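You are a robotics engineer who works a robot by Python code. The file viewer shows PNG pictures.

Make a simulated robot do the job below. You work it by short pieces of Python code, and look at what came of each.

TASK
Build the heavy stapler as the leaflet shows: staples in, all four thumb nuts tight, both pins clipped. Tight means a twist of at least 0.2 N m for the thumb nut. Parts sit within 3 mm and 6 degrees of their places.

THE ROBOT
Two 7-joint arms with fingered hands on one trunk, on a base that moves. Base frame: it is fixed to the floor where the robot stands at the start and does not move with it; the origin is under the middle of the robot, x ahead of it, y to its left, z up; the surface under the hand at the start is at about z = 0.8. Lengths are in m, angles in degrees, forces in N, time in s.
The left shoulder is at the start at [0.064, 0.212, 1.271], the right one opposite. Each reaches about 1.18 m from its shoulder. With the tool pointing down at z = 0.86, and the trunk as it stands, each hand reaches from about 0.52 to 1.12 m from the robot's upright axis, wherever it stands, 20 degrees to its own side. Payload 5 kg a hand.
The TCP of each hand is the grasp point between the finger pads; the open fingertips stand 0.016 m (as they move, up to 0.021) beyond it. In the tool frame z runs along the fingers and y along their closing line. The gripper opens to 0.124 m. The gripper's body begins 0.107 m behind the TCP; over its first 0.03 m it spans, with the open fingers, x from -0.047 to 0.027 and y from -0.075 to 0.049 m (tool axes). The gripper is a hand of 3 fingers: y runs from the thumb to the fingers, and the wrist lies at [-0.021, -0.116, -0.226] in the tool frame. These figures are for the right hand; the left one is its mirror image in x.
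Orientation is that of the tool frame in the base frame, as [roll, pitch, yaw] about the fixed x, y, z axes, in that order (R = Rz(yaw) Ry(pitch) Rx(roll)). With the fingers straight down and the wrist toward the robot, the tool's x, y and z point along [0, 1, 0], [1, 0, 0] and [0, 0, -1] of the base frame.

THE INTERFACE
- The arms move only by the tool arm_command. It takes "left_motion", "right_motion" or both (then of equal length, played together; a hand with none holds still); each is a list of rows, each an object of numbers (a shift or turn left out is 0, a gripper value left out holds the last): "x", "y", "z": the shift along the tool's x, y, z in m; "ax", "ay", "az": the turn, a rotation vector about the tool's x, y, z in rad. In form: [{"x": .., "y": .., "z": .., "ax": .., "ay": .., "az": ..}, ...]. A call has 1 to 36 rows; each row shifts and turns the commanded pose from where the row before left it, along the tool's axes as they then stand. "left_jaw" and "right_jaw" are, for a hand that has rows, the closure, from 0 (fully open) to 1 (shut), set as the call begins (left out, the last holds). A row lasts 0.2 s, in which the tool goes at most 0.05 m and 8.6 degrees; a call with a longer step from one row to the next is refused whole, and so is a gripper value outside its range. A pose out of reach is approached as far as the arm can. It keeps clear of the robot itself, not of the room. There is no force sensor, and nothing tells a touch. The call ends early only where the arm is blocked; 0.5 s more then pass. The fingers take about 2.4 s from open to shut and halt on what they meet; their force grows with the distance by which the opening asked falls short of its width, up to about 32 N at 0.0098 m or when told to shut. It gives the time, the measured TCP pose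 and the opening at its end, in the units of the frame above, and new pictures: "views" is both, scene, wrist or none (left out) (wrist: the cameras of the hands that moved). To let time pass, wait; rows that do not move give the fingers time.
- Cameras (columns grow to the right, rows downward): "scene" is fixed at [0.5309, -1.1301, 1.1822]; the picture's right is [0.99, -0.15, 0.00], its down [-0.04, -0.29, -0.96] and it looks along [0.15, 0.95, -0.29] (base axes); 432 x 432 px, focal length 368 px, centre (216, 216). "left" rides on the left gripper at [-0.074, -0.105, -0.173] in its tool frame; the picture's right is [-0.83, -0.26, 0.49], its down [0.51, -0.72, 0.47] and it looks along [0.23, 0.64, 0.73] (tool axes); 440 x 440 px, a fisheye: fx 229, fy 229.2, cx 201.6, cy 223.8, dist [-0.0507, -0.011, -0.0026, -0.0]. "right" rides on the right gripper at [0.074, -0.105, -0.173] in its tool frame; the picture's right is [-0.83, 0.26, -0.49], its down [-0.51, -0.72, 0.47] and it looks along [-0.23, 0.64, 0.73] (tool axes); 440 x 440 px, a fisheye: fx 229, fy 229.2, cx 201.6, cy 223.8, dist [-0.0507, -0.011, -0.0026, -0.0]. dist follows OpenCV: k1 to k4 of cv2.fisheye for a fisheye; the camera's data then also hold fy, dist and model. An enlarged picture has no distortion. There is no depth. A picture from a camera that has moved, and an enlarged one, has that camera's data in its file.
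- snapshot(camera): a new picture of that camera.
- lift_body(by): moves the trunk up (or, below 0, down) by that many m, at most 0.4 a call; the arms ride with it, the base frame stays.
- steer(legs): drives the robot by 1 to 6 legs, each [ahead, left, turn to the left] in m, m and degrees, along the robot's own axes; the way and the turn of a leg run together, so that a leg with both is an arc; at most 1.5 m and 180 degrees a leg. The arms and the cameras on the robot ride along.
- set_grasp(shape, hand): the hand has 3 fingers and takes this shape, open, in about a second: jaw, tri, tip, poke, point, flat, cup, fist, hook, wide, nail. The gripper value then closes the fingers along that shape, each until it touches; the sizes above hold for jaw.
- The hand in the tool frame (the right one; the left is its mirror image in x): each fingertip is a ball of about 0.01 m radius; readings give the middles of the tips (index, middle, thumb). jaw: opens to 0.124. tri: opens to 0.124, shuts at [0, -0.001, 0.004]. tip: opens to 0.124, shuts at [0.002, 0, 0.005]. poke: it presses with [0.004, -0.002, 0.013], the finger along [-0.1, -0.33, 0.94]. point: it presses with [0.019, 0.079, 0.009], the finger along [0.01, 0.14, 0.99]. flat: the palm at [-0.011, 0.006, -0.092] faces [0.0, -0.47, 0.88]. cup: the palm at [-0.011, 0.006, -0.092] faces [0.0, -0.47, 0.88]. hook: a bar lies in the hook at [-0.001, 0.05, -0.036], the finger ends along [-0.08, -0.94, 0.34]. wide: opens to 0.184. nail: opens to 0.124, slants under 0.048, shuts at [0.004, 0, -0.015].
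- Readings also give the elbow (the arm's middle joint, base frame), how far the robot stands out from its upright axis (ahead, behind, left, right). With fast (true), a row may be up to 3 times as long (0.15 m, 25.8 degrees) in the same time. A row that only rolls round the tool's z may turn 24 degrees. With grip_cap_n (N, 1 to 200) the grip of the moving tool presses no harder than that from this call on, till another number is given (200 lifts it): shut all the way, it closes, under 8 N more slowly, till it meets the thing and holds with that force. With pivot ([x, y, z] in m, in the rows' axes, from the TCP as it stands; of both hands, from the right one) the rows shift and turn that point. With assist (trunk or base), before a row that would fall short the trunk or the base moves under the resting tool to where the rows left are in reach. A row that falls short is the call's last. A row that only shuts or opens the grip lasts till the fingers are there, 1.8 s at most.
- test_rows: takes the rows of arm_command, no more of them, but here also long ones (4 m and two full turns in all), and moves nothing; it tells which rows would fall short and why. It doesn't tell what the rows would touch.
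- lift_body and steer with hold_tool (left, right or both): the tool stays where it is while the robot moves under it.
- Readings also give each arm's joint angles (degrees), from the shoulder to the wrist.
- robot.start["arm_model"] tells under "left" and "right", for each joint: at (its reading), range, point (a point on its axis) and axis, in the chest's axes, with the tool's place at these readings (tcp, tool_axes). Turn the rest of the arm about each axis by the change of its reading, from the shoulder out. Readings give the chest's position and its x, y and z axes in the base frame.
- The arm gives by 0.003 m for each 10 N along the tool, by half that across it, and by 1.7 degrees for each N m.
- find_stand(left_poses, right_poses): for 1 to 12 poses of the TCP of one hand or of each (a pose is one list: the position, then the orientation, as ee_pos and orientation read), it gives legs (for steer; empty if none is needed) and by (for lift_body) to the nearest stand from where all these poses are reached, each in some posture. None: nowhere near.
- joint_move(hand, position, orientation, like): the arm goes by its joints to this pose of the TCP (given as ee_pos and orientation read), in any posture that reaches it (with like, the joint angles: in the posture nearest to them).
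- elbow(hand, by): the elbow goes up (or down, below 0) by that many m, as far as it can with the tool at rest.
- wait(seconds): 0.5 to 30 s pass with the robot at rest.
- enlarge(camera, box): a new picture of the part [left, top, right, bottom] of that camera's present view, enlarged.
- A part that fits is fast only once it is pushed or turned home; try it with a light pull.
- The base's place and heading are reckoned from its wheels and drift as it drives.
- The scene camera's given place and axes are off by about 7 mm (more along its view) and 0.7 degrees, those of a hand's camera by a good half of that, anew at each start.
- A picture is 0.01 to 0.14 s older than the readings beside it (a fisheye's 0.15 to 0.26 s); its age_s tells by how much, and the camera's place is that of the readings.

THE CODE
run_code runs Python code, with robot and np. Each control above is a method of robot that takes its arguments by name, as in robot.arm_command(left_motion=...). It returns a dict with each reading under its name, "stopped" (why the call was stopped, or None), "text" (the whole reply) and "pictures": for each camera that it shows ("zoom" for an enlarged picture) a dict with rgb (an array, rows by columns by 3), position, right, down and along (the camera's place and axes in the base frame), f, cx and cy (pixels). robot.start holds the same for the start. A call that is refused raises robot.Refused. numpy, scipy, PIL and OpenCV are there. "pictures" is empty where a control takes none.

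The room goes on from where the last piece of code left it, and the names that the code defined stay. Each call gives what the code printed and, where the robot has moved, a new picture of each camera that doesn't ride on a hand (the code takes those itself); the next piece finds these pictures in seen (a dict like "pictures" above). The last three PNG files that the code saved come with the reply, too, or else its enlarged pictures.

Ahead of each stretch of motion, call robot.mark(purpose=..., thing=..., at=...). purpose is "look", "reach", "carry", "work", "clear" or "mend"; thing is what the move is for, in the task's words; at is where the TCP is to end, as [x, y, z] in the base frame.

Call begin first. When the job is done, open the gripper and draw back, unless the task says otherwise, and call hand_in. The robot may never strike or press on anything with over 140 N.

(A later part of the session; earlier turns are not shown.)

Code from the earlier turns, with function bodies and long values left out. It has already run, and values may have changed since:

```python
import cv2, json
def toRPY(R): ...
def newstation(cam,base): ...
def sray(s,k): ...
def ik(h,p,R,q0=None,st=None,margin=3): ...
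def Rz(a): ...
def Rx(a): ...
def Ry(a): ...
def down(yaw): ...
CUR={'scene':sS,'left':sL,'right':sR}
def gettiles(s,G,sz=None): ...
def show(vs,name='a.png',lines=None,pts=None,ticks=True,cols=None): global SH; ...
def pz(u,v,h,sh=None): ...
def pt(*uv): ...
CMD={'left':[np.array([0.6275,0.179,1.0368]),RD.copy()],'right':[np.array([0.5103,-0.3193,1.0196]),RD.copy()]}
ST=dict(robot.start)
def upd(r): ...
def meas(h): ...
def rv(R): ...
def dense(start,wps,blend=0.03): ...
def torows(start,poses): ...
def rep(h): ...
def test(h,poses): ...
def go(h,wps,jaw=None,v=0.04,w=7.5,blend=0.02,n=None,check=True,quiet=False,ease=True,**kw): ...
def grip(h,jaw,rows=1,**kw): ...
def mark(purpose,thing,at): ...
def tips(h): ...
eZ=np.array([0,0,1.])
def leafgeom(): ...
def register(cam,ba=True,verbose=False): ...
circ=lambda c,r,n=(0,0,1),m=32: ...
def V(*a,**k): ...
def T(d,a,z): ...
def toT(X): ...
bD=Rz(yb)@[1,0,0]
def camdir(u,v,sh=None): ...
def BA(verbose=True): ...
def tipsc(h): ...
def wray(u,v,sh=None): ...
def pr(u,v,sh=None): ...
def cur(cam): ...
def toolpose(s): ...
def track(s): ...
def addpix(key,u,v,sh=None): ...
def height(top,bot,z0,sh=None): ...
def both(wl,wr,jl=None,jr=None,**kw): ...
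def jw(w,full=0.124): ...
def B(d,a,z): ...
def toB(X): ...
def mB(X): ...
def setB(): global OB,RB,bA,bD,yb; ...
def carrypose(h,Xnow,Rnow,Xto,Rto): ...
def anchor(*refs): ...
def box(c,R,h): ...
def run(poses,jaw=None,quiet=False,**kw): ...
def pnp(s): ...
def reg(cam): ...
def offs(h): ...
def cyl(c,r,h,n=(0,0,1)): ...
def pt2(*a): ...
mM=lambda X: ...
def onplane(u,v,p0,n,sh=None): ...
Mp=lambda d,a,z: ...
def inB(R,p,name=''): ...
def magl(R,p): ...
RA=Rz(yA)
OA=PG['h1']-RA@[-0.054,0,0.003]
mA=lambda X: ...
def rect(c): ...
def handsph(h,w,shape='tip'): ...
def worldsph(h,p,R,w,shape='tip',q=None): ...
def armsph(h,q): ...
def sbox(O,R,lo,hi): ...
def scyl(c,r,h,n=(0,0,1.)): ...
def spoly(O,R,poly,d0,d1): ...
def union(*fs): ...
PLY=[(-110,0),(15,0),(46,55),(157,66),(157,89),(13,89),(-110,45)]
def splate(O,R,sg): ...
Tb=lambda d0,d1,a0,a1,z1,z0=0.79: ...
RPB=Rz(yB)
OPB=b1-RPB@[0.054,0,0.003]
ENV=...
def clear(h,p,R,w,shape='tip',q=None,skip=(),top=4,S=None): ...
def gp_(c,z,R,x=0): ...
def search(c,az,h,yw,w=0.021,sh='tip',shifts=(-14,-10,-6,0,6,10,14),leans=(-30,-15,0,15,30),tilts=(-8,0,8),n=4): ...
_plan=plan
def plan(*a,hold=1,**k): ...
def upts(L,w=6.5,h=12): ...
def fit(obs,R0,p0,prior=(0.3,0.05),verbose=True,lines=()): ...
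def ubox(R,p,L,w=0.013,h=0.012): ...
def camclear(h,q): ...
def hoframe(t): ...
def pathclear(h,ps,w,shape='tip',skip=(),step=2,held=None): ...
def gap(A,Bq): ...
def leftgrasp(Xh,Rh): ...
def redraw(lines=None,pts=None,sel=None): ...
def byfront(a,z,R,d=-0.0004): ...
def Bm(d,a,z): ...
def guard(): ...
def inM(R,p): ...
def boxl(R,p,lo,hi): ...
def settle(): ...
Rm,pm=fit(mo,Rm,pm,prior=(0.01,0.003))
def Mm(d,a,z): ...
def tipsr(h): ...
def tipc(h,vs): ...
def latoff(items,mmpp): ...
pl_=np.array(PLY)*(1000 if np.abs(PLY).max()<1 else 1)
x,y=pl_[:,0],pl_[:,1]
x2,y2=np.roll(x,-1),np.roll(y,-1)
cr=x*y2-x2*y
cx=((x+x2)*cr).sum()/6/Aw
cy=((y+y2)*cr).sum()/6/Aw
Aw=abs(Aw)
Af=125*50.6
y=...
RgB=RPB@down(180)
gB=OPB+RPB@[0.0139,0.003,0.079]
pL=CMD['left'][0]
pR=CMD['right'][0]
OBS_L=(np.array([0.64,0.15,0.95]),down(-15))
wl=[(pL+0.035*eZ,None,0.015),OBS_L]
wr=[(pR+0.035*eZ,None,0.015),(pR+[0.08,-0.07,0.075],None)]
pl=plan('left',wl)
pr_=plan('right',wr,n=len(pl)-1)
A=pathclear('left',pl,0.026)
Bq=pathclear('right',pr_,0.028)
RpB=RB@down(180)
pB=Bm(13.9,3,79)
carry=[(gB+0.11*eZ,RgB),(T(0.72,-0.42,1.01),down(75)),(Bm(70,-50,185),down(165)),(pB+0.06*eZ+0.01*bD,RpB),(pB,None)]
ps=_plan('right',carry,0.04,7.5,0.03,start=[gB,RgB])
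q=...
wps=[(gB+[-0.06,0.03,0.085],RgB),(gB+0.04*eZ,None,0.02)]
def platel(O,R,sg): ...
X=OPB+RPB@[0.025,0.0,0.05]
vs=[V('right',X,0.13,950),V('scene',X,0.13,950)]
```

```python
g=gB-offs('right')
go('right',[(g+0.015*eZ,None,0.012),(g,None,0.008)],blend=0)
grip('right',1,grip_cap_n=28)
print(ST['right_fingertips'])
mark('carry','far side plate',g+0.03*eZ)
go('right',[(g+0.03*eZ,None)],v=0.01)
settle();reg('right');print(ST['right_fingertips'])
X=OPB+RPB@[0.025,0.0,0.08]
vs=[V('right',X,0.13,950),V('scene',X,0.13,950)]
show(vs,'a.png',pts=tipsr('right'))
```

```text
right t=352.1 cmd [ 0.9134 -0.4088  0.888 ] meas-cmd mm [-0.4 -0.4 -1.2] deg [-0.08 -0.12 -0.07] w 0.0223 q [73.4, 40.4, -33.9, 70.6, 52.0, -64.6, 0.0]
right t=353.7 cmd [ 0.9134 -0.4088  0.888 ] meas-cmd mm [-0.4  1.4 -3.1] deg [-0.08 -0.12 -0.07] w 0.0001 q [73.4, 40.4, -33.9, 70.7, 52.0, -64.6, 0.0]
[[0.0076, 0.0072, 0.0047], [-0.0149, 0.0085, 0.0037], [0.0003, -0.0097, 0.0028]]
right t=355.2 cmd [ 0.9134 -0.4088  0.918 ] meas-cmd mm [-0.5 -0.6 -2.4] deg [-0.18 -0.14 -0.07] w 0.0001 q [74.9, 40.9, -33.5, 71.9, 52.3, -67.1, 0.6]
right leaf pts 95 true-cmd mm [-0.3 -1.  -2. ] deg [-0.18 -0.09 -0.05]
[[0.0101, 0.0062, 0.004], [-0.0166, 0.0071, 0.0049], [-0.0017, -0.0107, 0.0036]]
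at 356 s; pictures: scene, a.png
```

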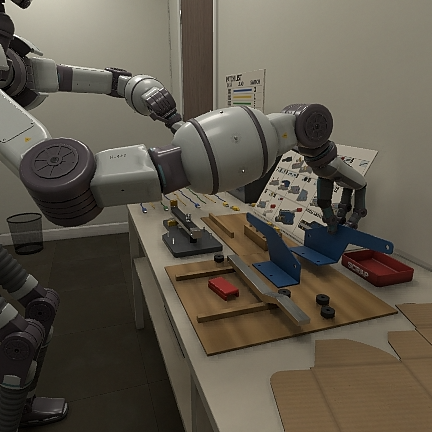

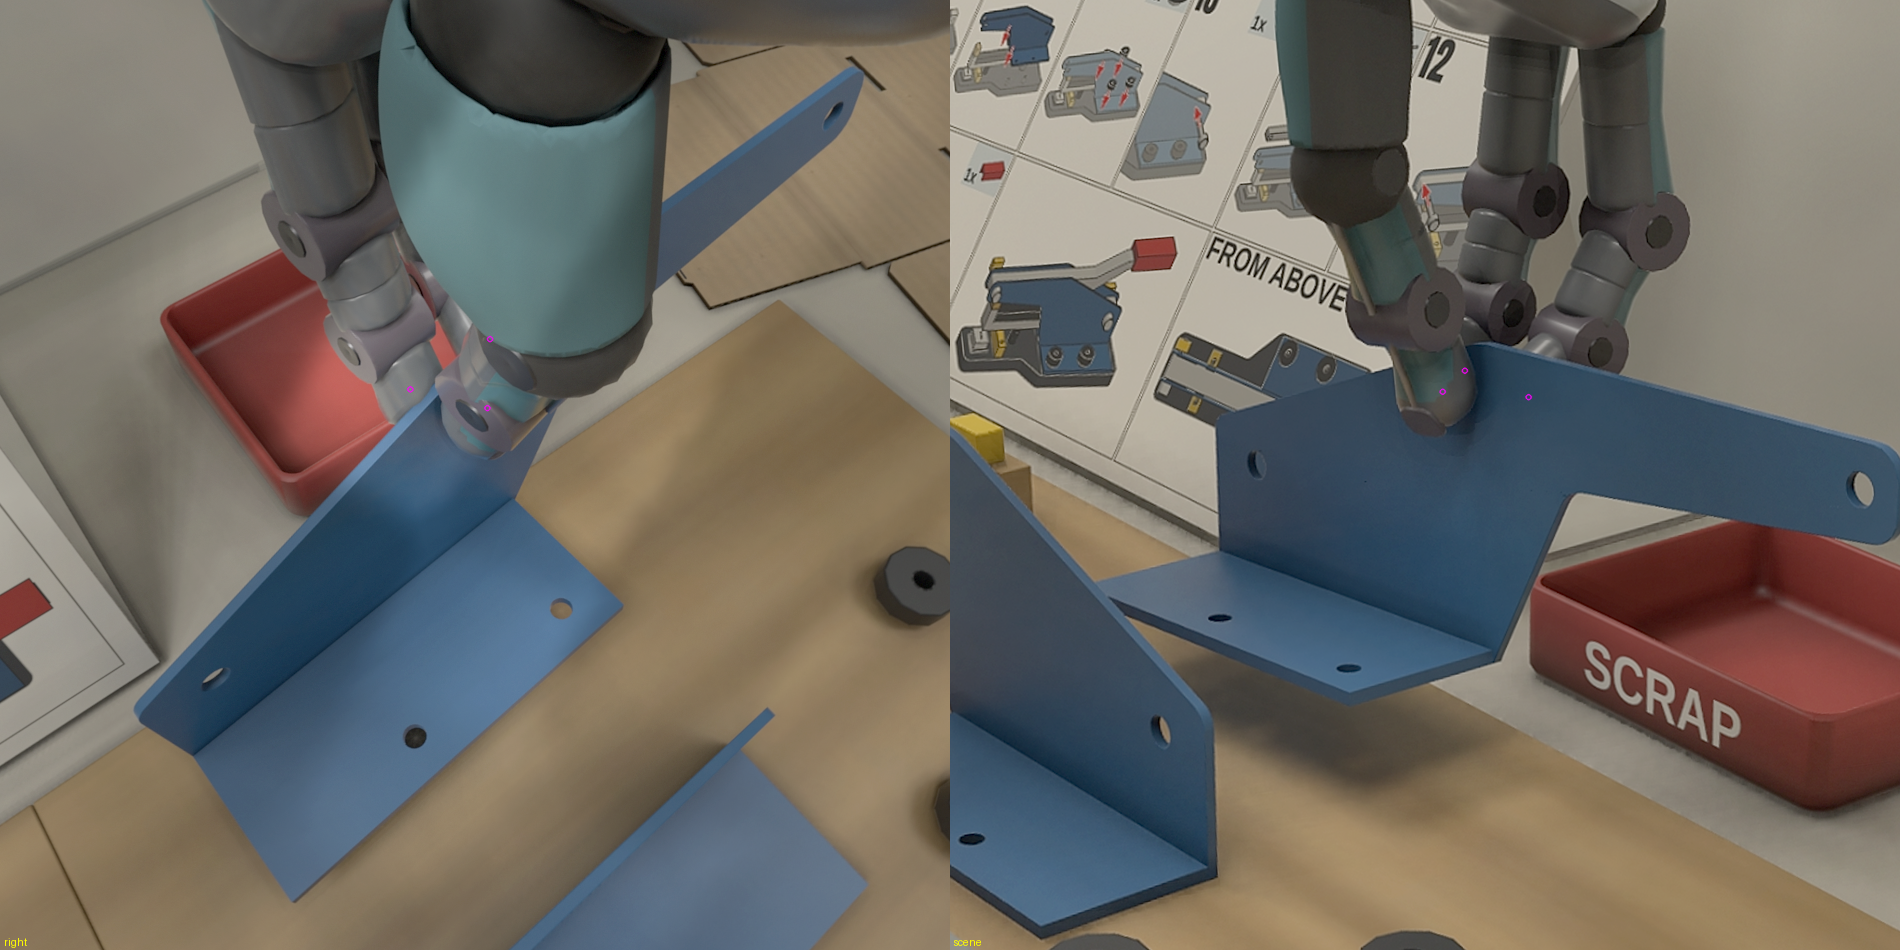

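```python
def PP(sg): return dict(hr=(sg*15.4,-91.4,34.7),hn=(sg*15.4,147,77),sf=(sg*54,0,3),sr=(sg*54,-58,3),of=(sg*66,15,3),orr=(sg*66,-110,3),ir=(sg*15.4,-110,3),if_=(sg*15.4,16,3))
Q=PP(1)
ob=[(Q['hr'],(212,678)),(Q['sf'],(561,609)),(Q['sr'],(414,736)),(Q['of'],(622,606)),(Q['orr'],(294,902)),(Q['ir'],(195,755)),(Q['if_'],(516,499)),(Q['hn'],(833,114)),(Q['hr'],(1256,464)),(Q['sf'],(1349,668)),(Q['sr'],(1219,618)),(Q['of'],(1350,692)),(Q['ir'],(1221,551)),(Q['hn'],(1860,489))]
Rp1,pp1=fit(ob,RPB,OPB+0.02*eZ)
print(np.degrees(rv(RPB.T@Rp1)).round(2),((pp1-OPB)@RPB*1000).round(1))
print('corner heights',[round((pp1+Rp1@np.array(x)/1000)[2]-0.807,4) for x in((66,-110,0),(12.4,-110,0),(66,15,0),(12.4,15,0))])
print('tips in plate',((tipsr('right')-pp1)@Rp1*1000).round(1))
```

```text
res mm [0.8 0.2 0.2 0.8 0.8 0.3 0.8 0.4 0.2 0.  0.5 0.3 0.5 0.2] []
[ 3.67 -2.67  2.72] [ 3.7  6.1 28.4]
corner heights [np.float64(0.025), np.float64(0.0225), np.float64(0.0329), np.float64(0.0303)]
tips in plate [[ 5.6 -7.8 76.6]
 [ 6.  18.8 74.1]
 [23.1  3.1 75.5]]
at 356 s; pictures: none, as the robot has not moved
```

```python
Xn=pp1+Rp1@np.array(Q['hn'])/1000;Xr_=pp1+Rp1@np.array(Q['hr'])/1000
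v1=[V('scene',Xn,0.012,480),V('scene',Xr_,0.012,480)]
upd(robot.wait(seconds=2))
v2=[V('scene',Xn,0.012,480),V('scene',Xr_,0.012,480)]
for a,b in zip(v1,v2):
    ga=cv2.cvtColor(a['rgb'],cv2.COLOR_RGB2GRAY).astype(np.float32);gb=cv2.cvtColor(b['rgb'],cv2.COLOR_RGB2GRAY).astype(np.float32)
    print(np.array(cv2.phaseCorrelate(cv2.GaussianBlur(ga,(0,0),3),cv2.GaussianBlur(gb,(0,0),3))[0])*24/480)
show(v1+v2,'a.png',cols=4);print(ST['right_fingertips'])
```

```text
[-0.1382  0.001 ]
[0.0001 0.0002]
[[0.0118, 0.0055, 0.0053], [-0.0149, 0.0056, 0.0041], [0.0042, -0.011, 0.0037]]
at 358 s; pictures: scene, a.png
```

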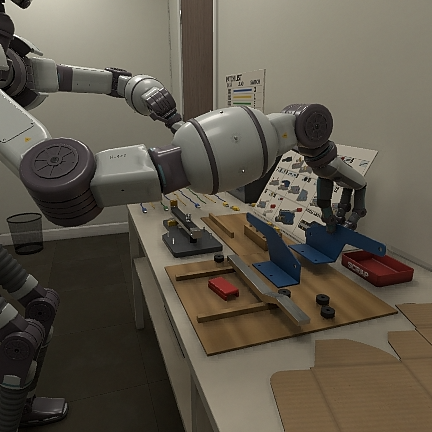

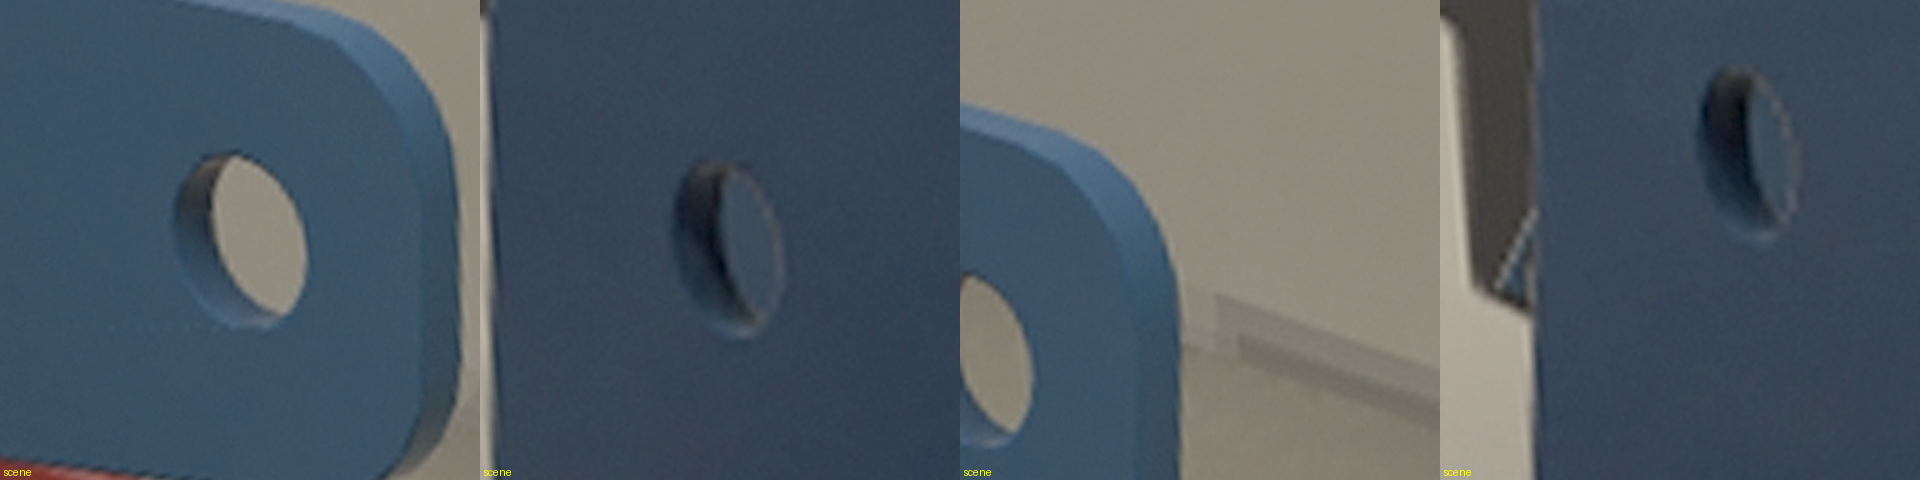

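```python
vv=[]
for i in range(4):
    upd(robot.wait(seconds=0.5));print(ST['t'],ST['right_fingertips'],ST['right_gripper_width'])
    vv.append((V('scene',Xn,0.025,400),V('scene',Xr_,0.025,400)))
show([v[0] for v in vv]+[v[1] for v in vv],'a.png',cols=4)
```

```text
358.2 [[0.0118, 0.0055, 0.0053], [-0.0149, 0.0056, 0.0041], [0.0042, -0.011, 0.0037]] 0.0001
358.7 [[0.0118, 0.0055, 0.0053], [-0.0149, 0.0056, 0.0041], [0.0042, -0.011, 0.0037]] 0.0001
359.2 [[0.0089, 0.0069, 0.0038], [-0.0164, 0.006, 0.0042], [0.0017, -0.0102, 0.0035]] 0.0001
359.8 [[0.0076, 0.0068, 0.0052], [-0.0164, 0.006, 0.0042], [0.0017, -0.0102, 0.0035]] 0.0001
at 360 s; pictures: scene, a.png
```

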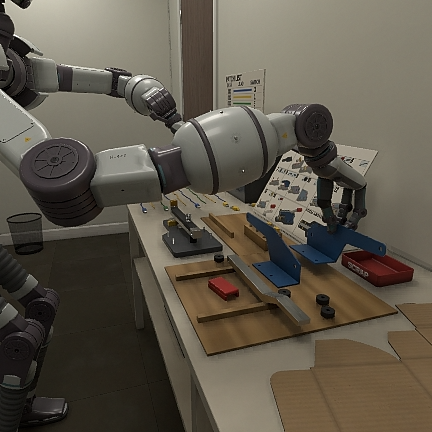

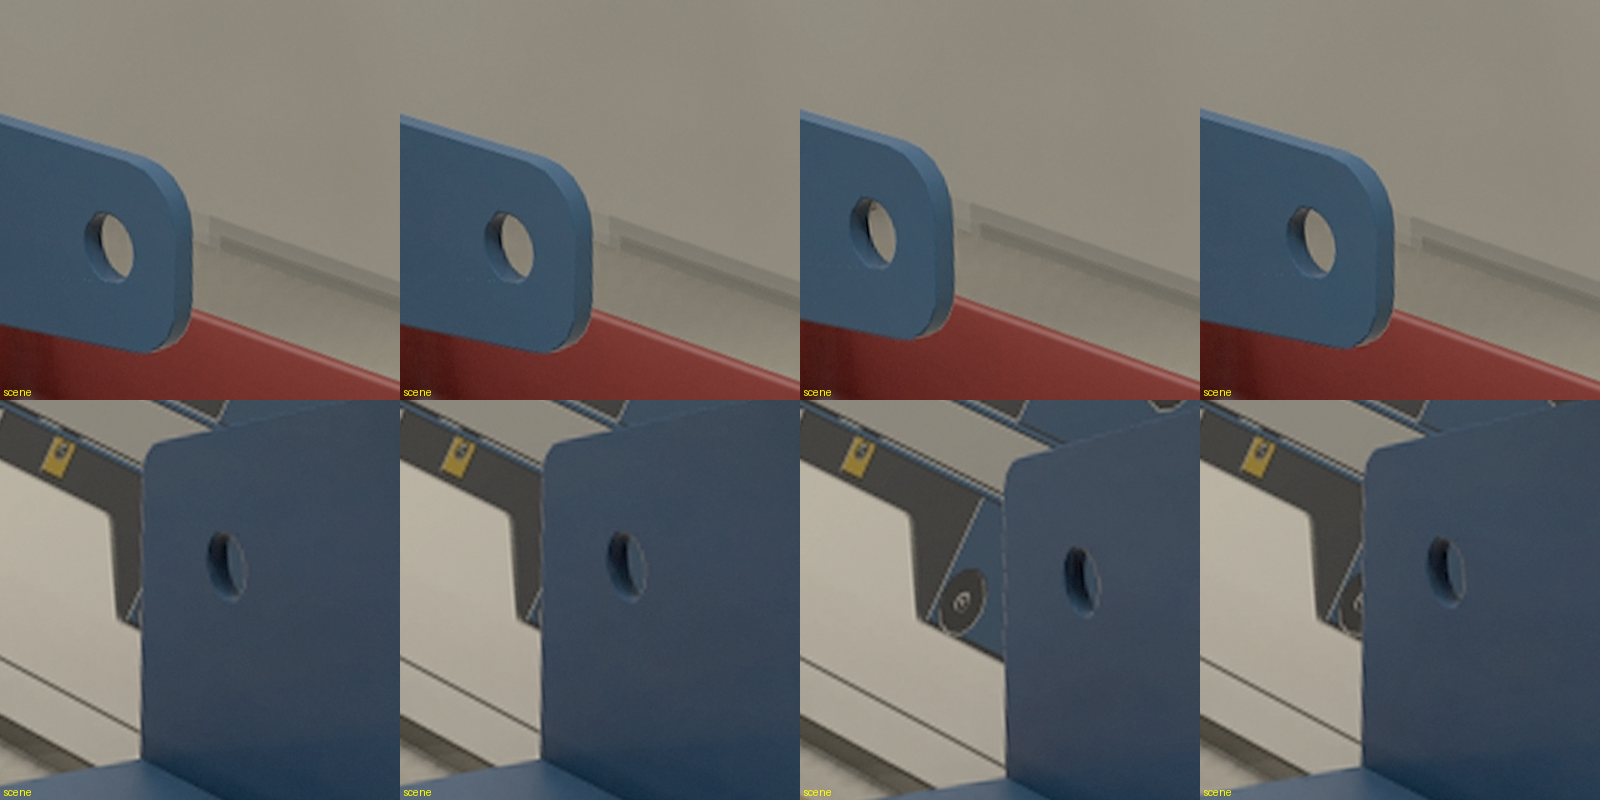

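```python
grip('right',1,grip_cap_n=16,quiet=True);print(ST['t'],ST['right_fingertips'],ST['right_gripper_width'])
vv=[]
for i in range(5):
    upd(robot.wait(seconds=0.5));print(ST['t'],ST['right_fingertips'],ST['right_gripper_width'])
    vv.append((V('scene',Xn,0.025,380),V('scene',Xr_,0.025,380)))
show([v[0] for v in vv]+[v[1] for v in vv],'a.png',cols=5)
```

```text
360.5 [[0.0076, 0.0068, 0.0052], [-0.0151, 0.0072, 0.0042], [0.0022, -0.0111, 0.0029]] 0.0001
361.0 [[0.0089, 0.0067, 0.005], [-0.0151, 0.0066, 0.0052], [0.0022, -0.0111, 0.0029]] 0.0001
361.5 [[0.0089, 0.0067, 0.005], [-0.0151, 0.0066, 0.0052], [0.0022, -0.0111, 0.0029]] 0.0001
362.0 [[0.0089, 0.0067, 0.005], [-0.0151, 0.0066, 0.0052], [0.0022, -0.0111, 0.0029]] 0.0001
362.6 [[0.0089, 0.0067, 0.005], [-0.0151, 0.0066, 0.0052], [0.0022, -0.0111, 0.0029]] 0.0001
363.1 [[0.0089, 0.0067, 0.005], [-0.0151, 0.0066, 0.0052], [0.0022, -0.0111, 0.0029]] 0.0001
at 363 s; pictures: scene, a.png
```

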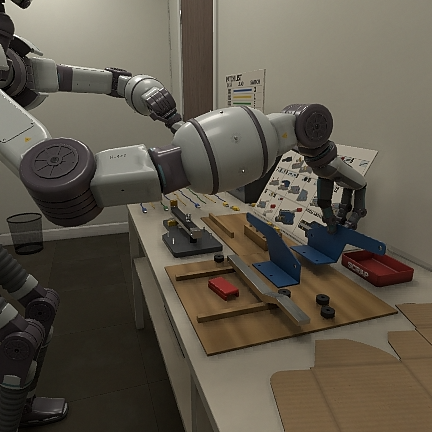

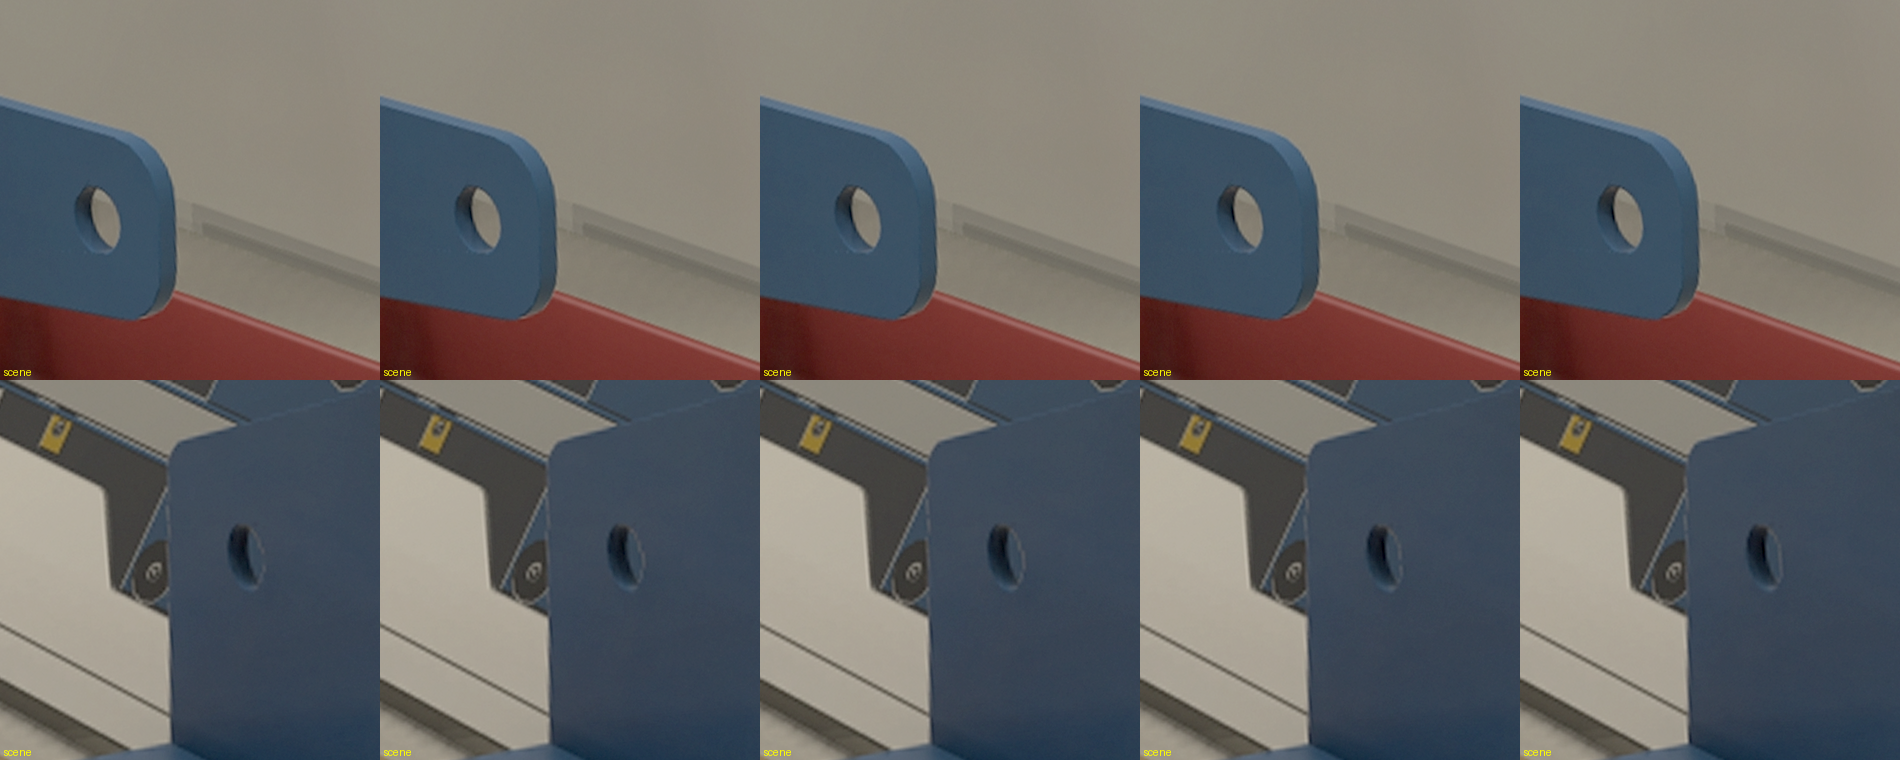

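```python
CUR['right']=newstation('right',robot.snapshot(camera='right')['pictures']['right']);reg('right')
X=OPB+RPB@[0.025,0.0,0.08]
vs=[V('right',X,0.13,950),V('scene',X,0.13,950)]
show(vs,'a.png',pts=tipsr('right'))
```

```text
right leaf pts 95 true-cmd mm [-0.4 -1.  -2.1] deg [-0.19 -0.08 -0.05]
at 363 s; pictures: a.png
```

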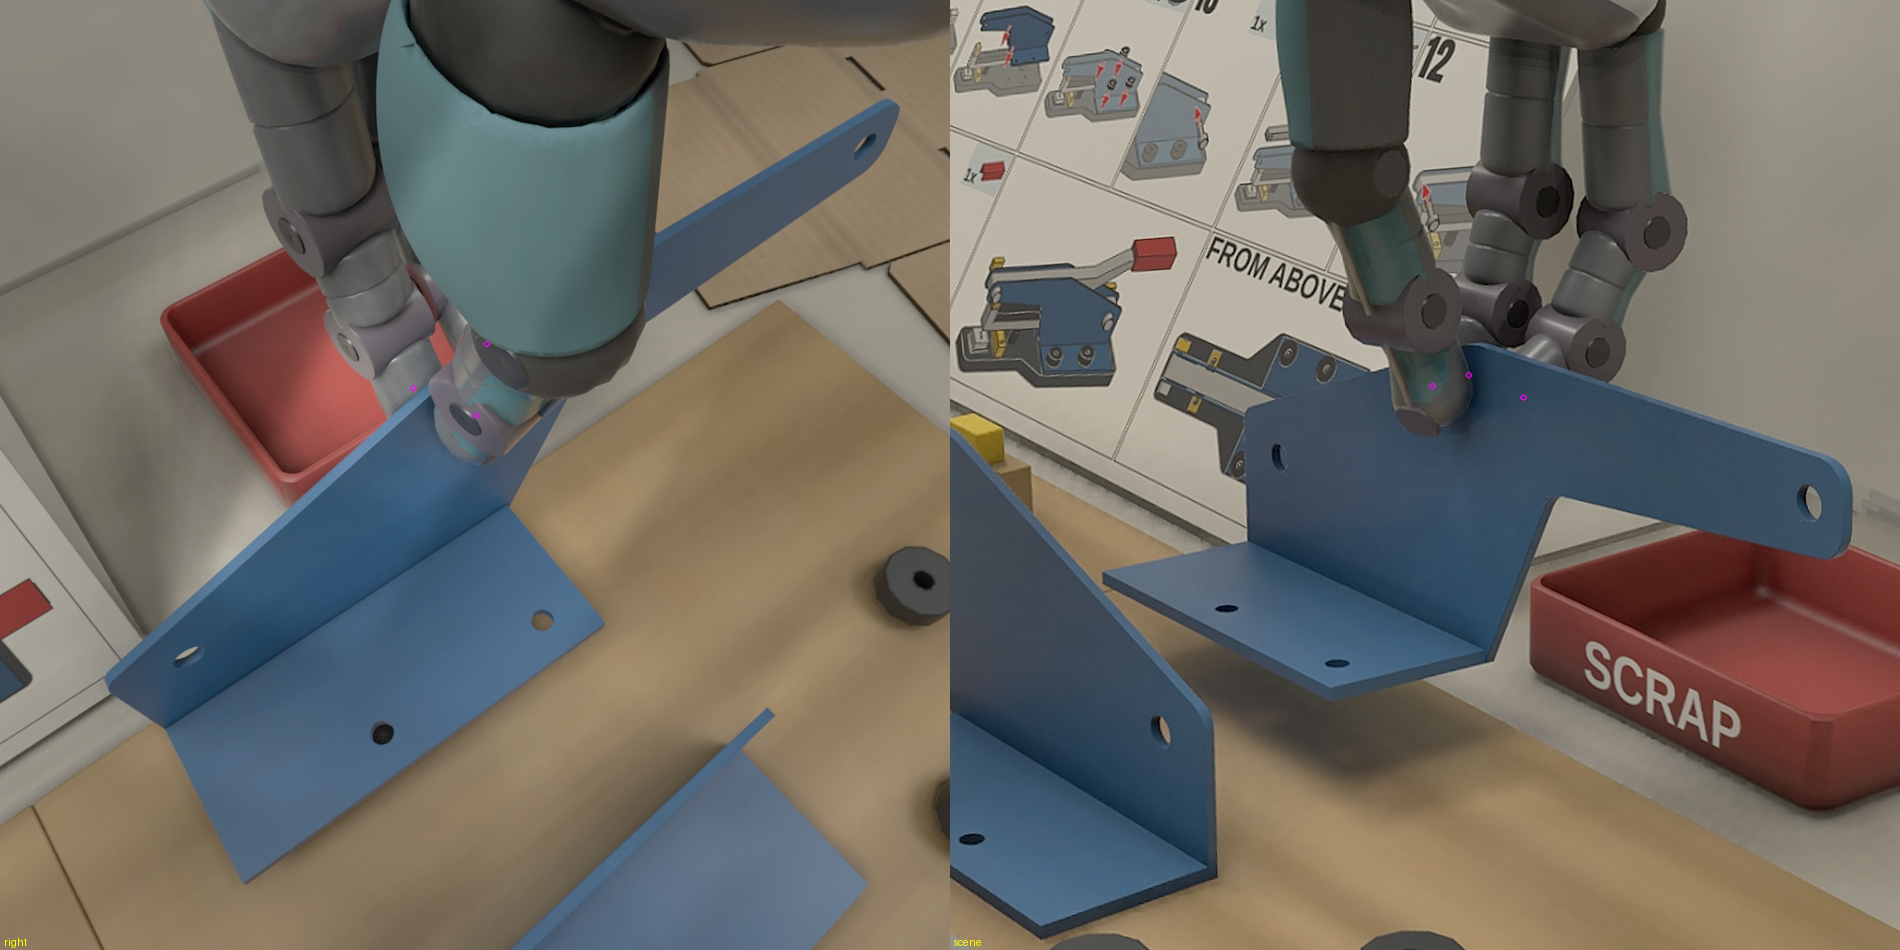

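```python
ob=[(Q['hr'],(188,656)),(Q['sf'],(542,620)),(Q['sr'],(382,733)),(Q['of'],(604,626)),(Q['orr'],(246,883)),(Q['ir'],(165,727)),(Q['if_'],(509,505)),(Q['hn'],(864,146)),(Q['hr'],(1279,456)),(Q['sf'],(1337,663)),(Q['sr'],(1226,608)),(Q['of'],(1330,689)),(Q['orr'],(1103,573)),(Q['ir'],(1249,541)),(Q['hn'],(1809,502))]
Rp1,pp1=fit(ob,RPB,OPB+0.02*eZ)
print(np.degrees(rv(RPB.T@Rp1)).round(2),'tips in plate',((tipsr('right')-pp1)@Rp1*1000).round(1))
def platepts(sg):
    L=[];Pl=np.array(list(PLY)+[PLY[0]],float)
    for u,v in zip(Pl[:-1],Pl[1:]):
        for t in np.linspace(0,1,8,endpoint=False): a,z=u+(v-u)*t;L.append([sg*13.9,a,z])
    for a in np.linspace(-110,15,8):
        for d in(40,66): L.append([sg*d,a,1.5])
    return np.array(L)/1000
def heldpts(h,X,r=0.002): return np.c_[(X-CMD[h][0])@CMD[h][1],np.full(len(X),r)]
hb=heldpts('right',pp1+platepts(1)@Rp1.T)
pH,RH=carrypose('right',pp1,Rp1,Bm(4,0,23),RB)
p=CMD['right'][0]
carry=[(p+[-0.01,0.005,0.085],None),(T(0.72,-0.42,1.012),down(70)),(Bm(75,-45,185),down(165)),(pH+0.045*eZ+0.012*bD,RH),(pH,None,0.012)]
ps=plan('right',carry,0.035,6.5,0.03)
ENV.pop('plateB')
S=pathclear('right',ps,0.003,'jaw',held=hb,step=1)
SL=worldsph('left',*meas('left'),0.025,'tip',ST['left_joint angles']);print(min(gap(SL,s) for s in S),test('right',ps))
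print('plate to own forearm',min(gap(s[-len(hb):],s[-len(hb)-7:-len(hb)]) for s in S))
```

```text
res mm [1.2 0.1 0.2 1.1 0.8 0.6 0.7 0.3 0.3 0.2 0.5 0.5 0.4 0.5 0.3] []
[ 3.46 -1.98 -3.08] tips in plate [[ 6.2 -5.1 75.9]
 [ 5.  18.8 74.3]
 [23.7  2.6 76.9]]
right 37 rows; ik err 0.0 end q [ 122.   29. -116.   94.  121.  -98. -135.] cam 51 [('mag', (4.5, 35)), ('cover', (5.3, 35)), ('base', (9.1, 35)), ('spring2', (15.5, 33))]
0.11560425315475488 True
plate to own forearm 0.19382021503998303
at 363 s; pictures: scene
```

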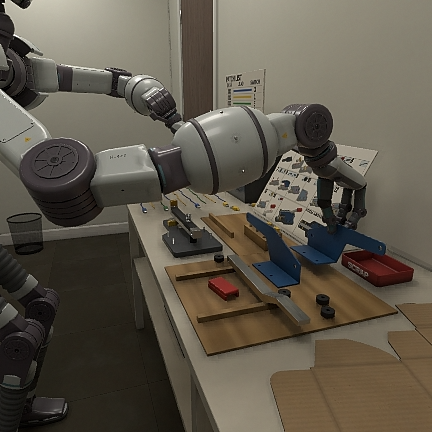

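```python
pH,RH=carrypose('right',pp1,Rp1,Bm(7,0,27),RB)
carry=[(p+[-0.01,0.005,0.09],None),(T(0.72,-0.42,1.017),down(70)),(Bm(75,-45,188),down(165)),(pH+0.045*eZ+0.012*bD,RH),(pH,None,0.012)]
mark('carry','far side plate',pH-0.027*eZ-0.007*bD)
go('right',carry,v=0.035,w=6.5,blend=0.03)
settle();print(ST['right_fingertips'],ST['right_elbow'])
X=Bm(35,-10,40)
vs=[V('right',X,0.11,640),V('left',Bm(30,40,50),0.13,640),V('scene',X,0.10,640)]
show(vs,'a.png')
```

```text
right t=371.4 cmd [ 0.6095 -0.1317  0.9275] meas-cmd mm [-0.6  0.4  0.7] deg [-0.03  0.12 -0.02] w 0.0001 q [115.8, 30.8, -106.5, 93.9, 116.4, -103.5, -132.3]
[[0.0089, 0.0067, 0.005], [-0.0151, 0.0066, 0.0052], [0.0005, -0.0107, 0.0027]] [0.493, -0.427, 1.2692]
at 372 s; pictures: scene, a.png
```

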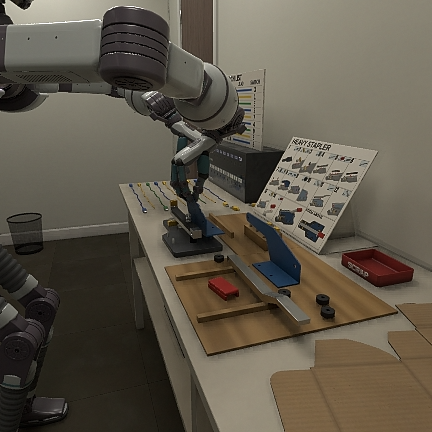

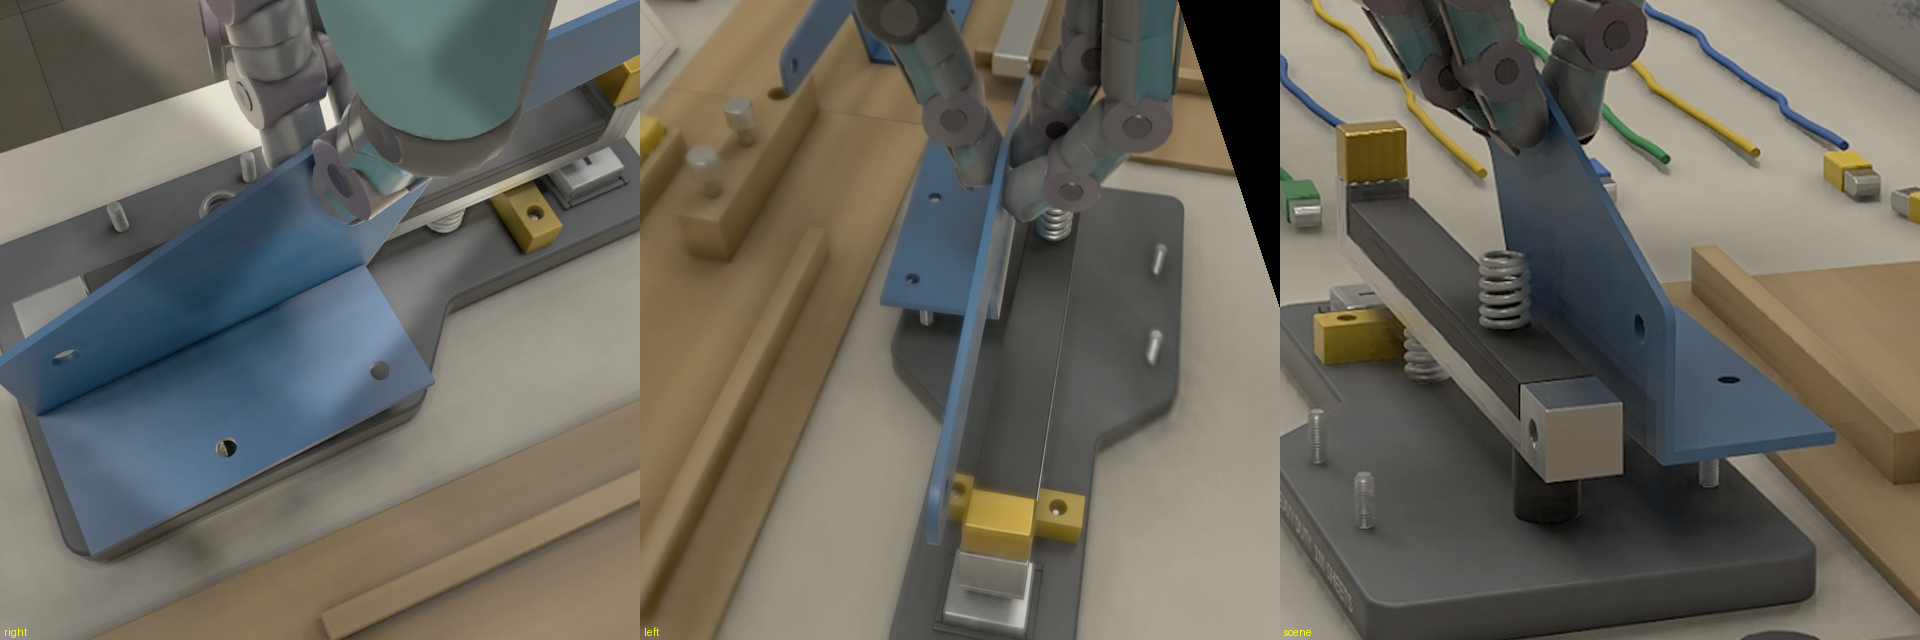

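```python
def studl(): 
    L=[]
    for d in(-54,54):
        for a in(0,-58): L+=[(circ(Bm(d,a,0),0.003),(255,0,0)),(circ(Bm(d,a,16),0.002),(255,0,0))]
    return L
vs=[V('right',Bm(-54,-29,10),0.045,640),V('right',Bm(58,-29,28),0.05,640),V('left',Bm(-54,-29,10),0.04,640),V('left',Bm(55,-20,22),0.04,640),V('scene',Bm(-54,-29,8),0.025,640),V('scene',Bm(48,-85,25),0.04,640)]
show(vs,'a.png',lines=studl())
```

```text
at 372 s; pictures: a.png
```

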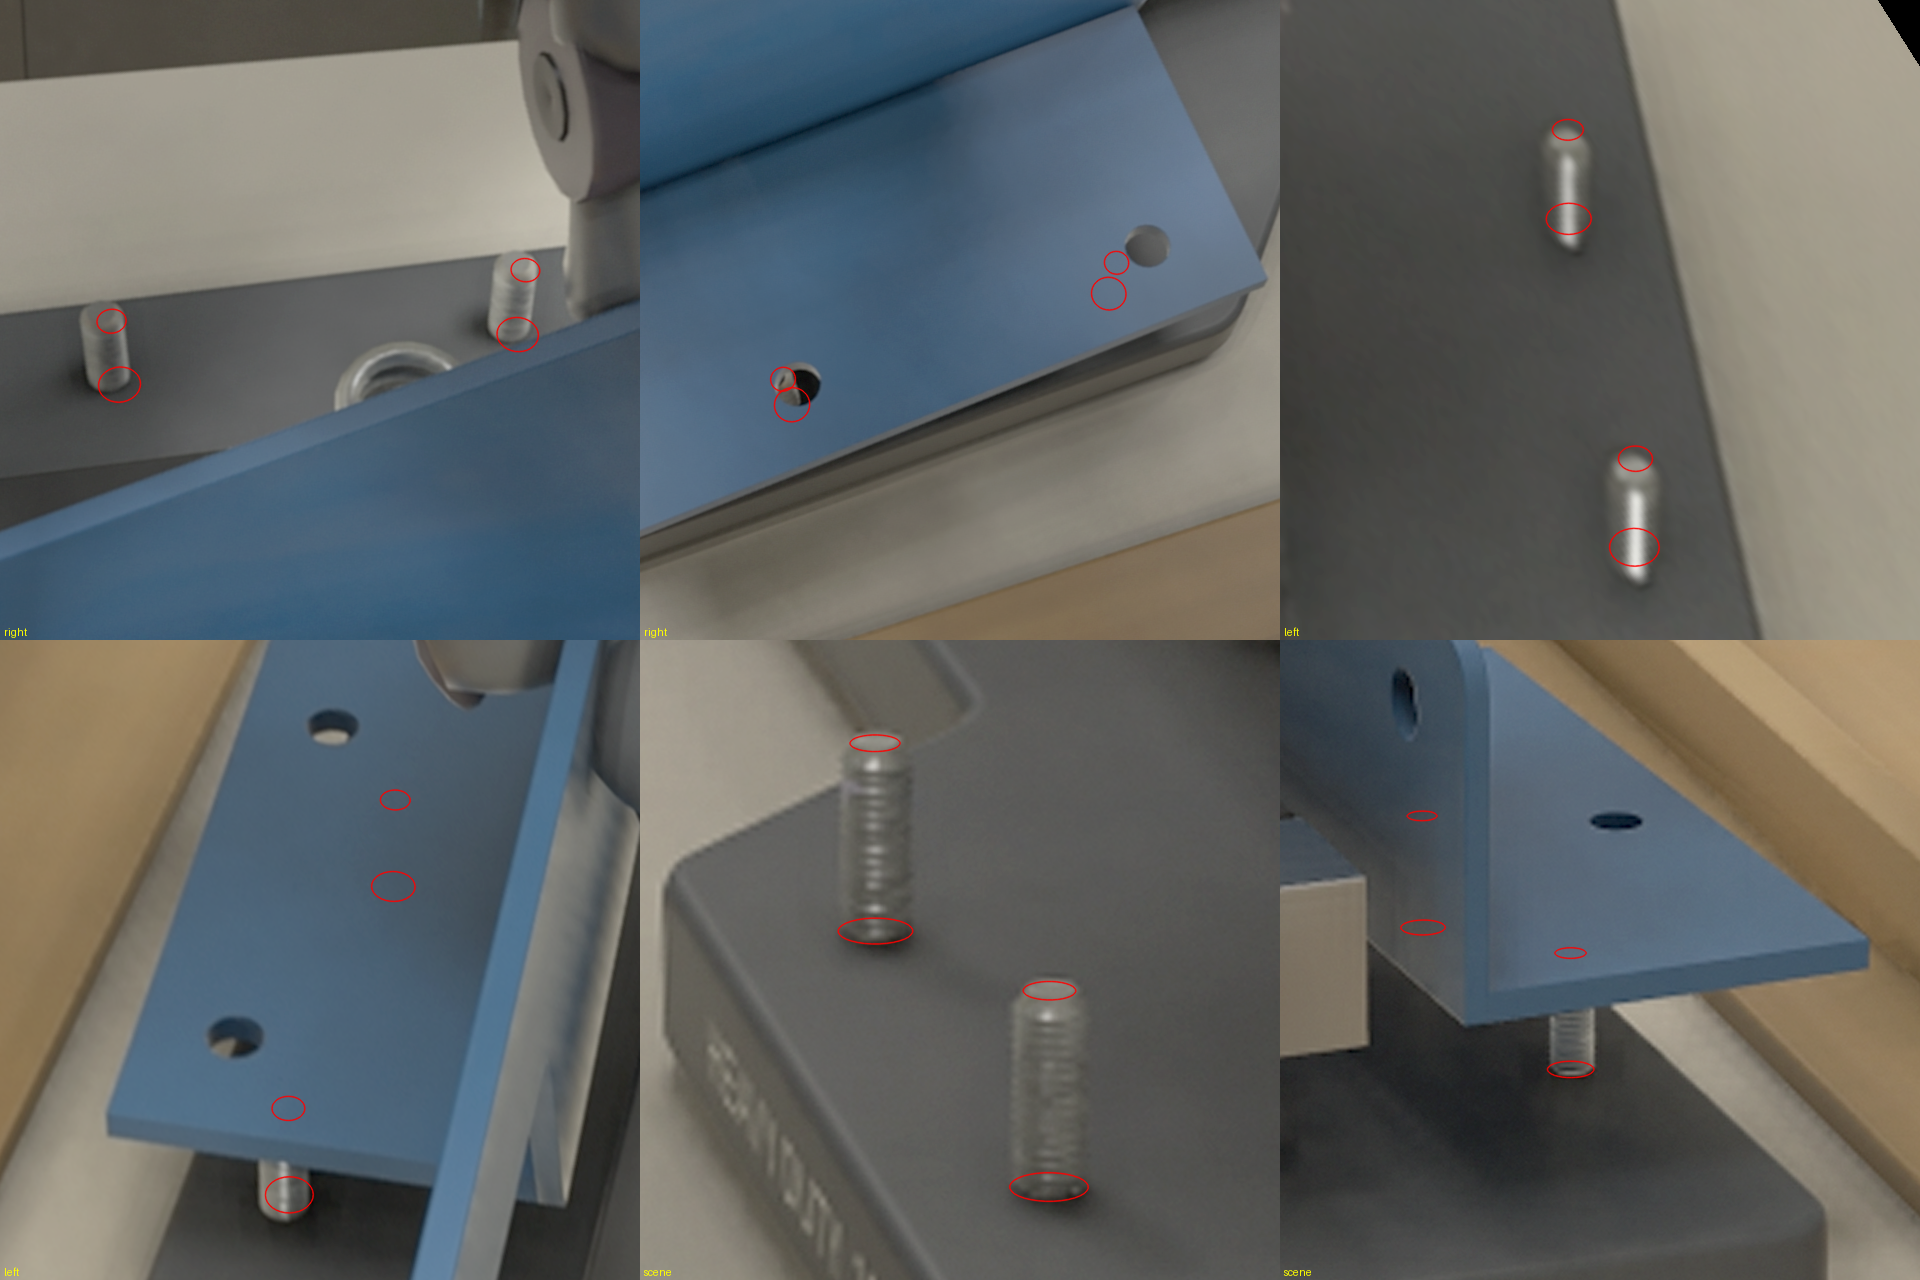

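```python
anchor((Bm(-54,-58,16),(104,314),(1567,138)),(Bm(-54,0,16),(517,263),(1634,466)),(Bm(-54,-58,0),(109,375)),(Bm(-54,0,0),(510,325)),(Bm(54,0,0),(283,1203)))
ob=[(Q['sf'],(1147,246)),(Q['sr'],(798,384)),(Q['of'],(1267,280)),(Q['if_'],(1136,6)),(Q['sr'],(333,727)),(Q['sf'],(235,1037)),(Q['of'],(107,1108)),((66,15,0),(109,1135)),((12.4,15,0),(566,1206)),(Q['sr'],(1616,821)),(Q['orr'],(1868,939)),((66,-110,0),(1868,966)),((12.4,-110,0),(1466,1025)),((12.4,-91.4,34.7),(1405,705))]
Rp1,pp1=fit(ob,RB,Bm(7,0,27));inB(Rp1,pp1,'plate')
print([mB(pp1+Rp1@np.array(Q[k])/1000) for k in('sf','sr','hn','hr')])
```

```text
right shift [ 0.8  1.3 -0.8]
left shift [-0.1 -1.2  0.2]
res mm [0.2 0.2 0.3 0.3 0.3 0.1 0.7 0.5 0.3 0.6 0.1 0.4 0.2 0.3] []
plate in B: pos [ 5.   0.8 28.1] rot deg (about d,a,z) [ 0.05 -0.35  2.35]
[array([58.9,  3. , 31.5]), array([ 61.3, -55. ,  31.4]), array([ 13.9, 148.2, 105.3]), array([ 23.9, -90. ,  62.9])]
at 372 s; pictures: none, as the robot has not moved
```

```python
p1,R1=carrypose('right',pp1,Rp1,Bm(0.3,0,19.3),RB)
go('right',[(p1+0.003*eZ+0.0015*bD,R1),(p1,None)],v=0.003,blend=0.001)
settle();print(ST['right_fingertips'])
vs=[V('right',Bm(-54,-29,10),0.045,640),V('right',Bm(54,-29,22),0.045,640),V('left',Bm(-54,-29,10),0.04,640),V('left',Bm(48,-10,17),0.04,640),V('right',Bm(54,-58,20),0.012,640),V('scene',Bm(44,-90,22),0.035,640)]
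show(vs,'a.png')
```

```text
right t=373.3 cmd [ 0.6059 -0.1339  0.9186] meas-cmd mm [ 0.2 -0.4 -1.4] deg [ 0.26 -0.07 -0.18] w 0.0001 q [115.1, 31.2, -107.2, 93.6, 116.8, -101.8, -131.2]
[[0.0085, 0.0072, 0.0048], [-0.0151, 0.0066, 0.0052], [0.0005, -0.0107, 0.0027]]
at 374 s; pictures: scene, a.png
```

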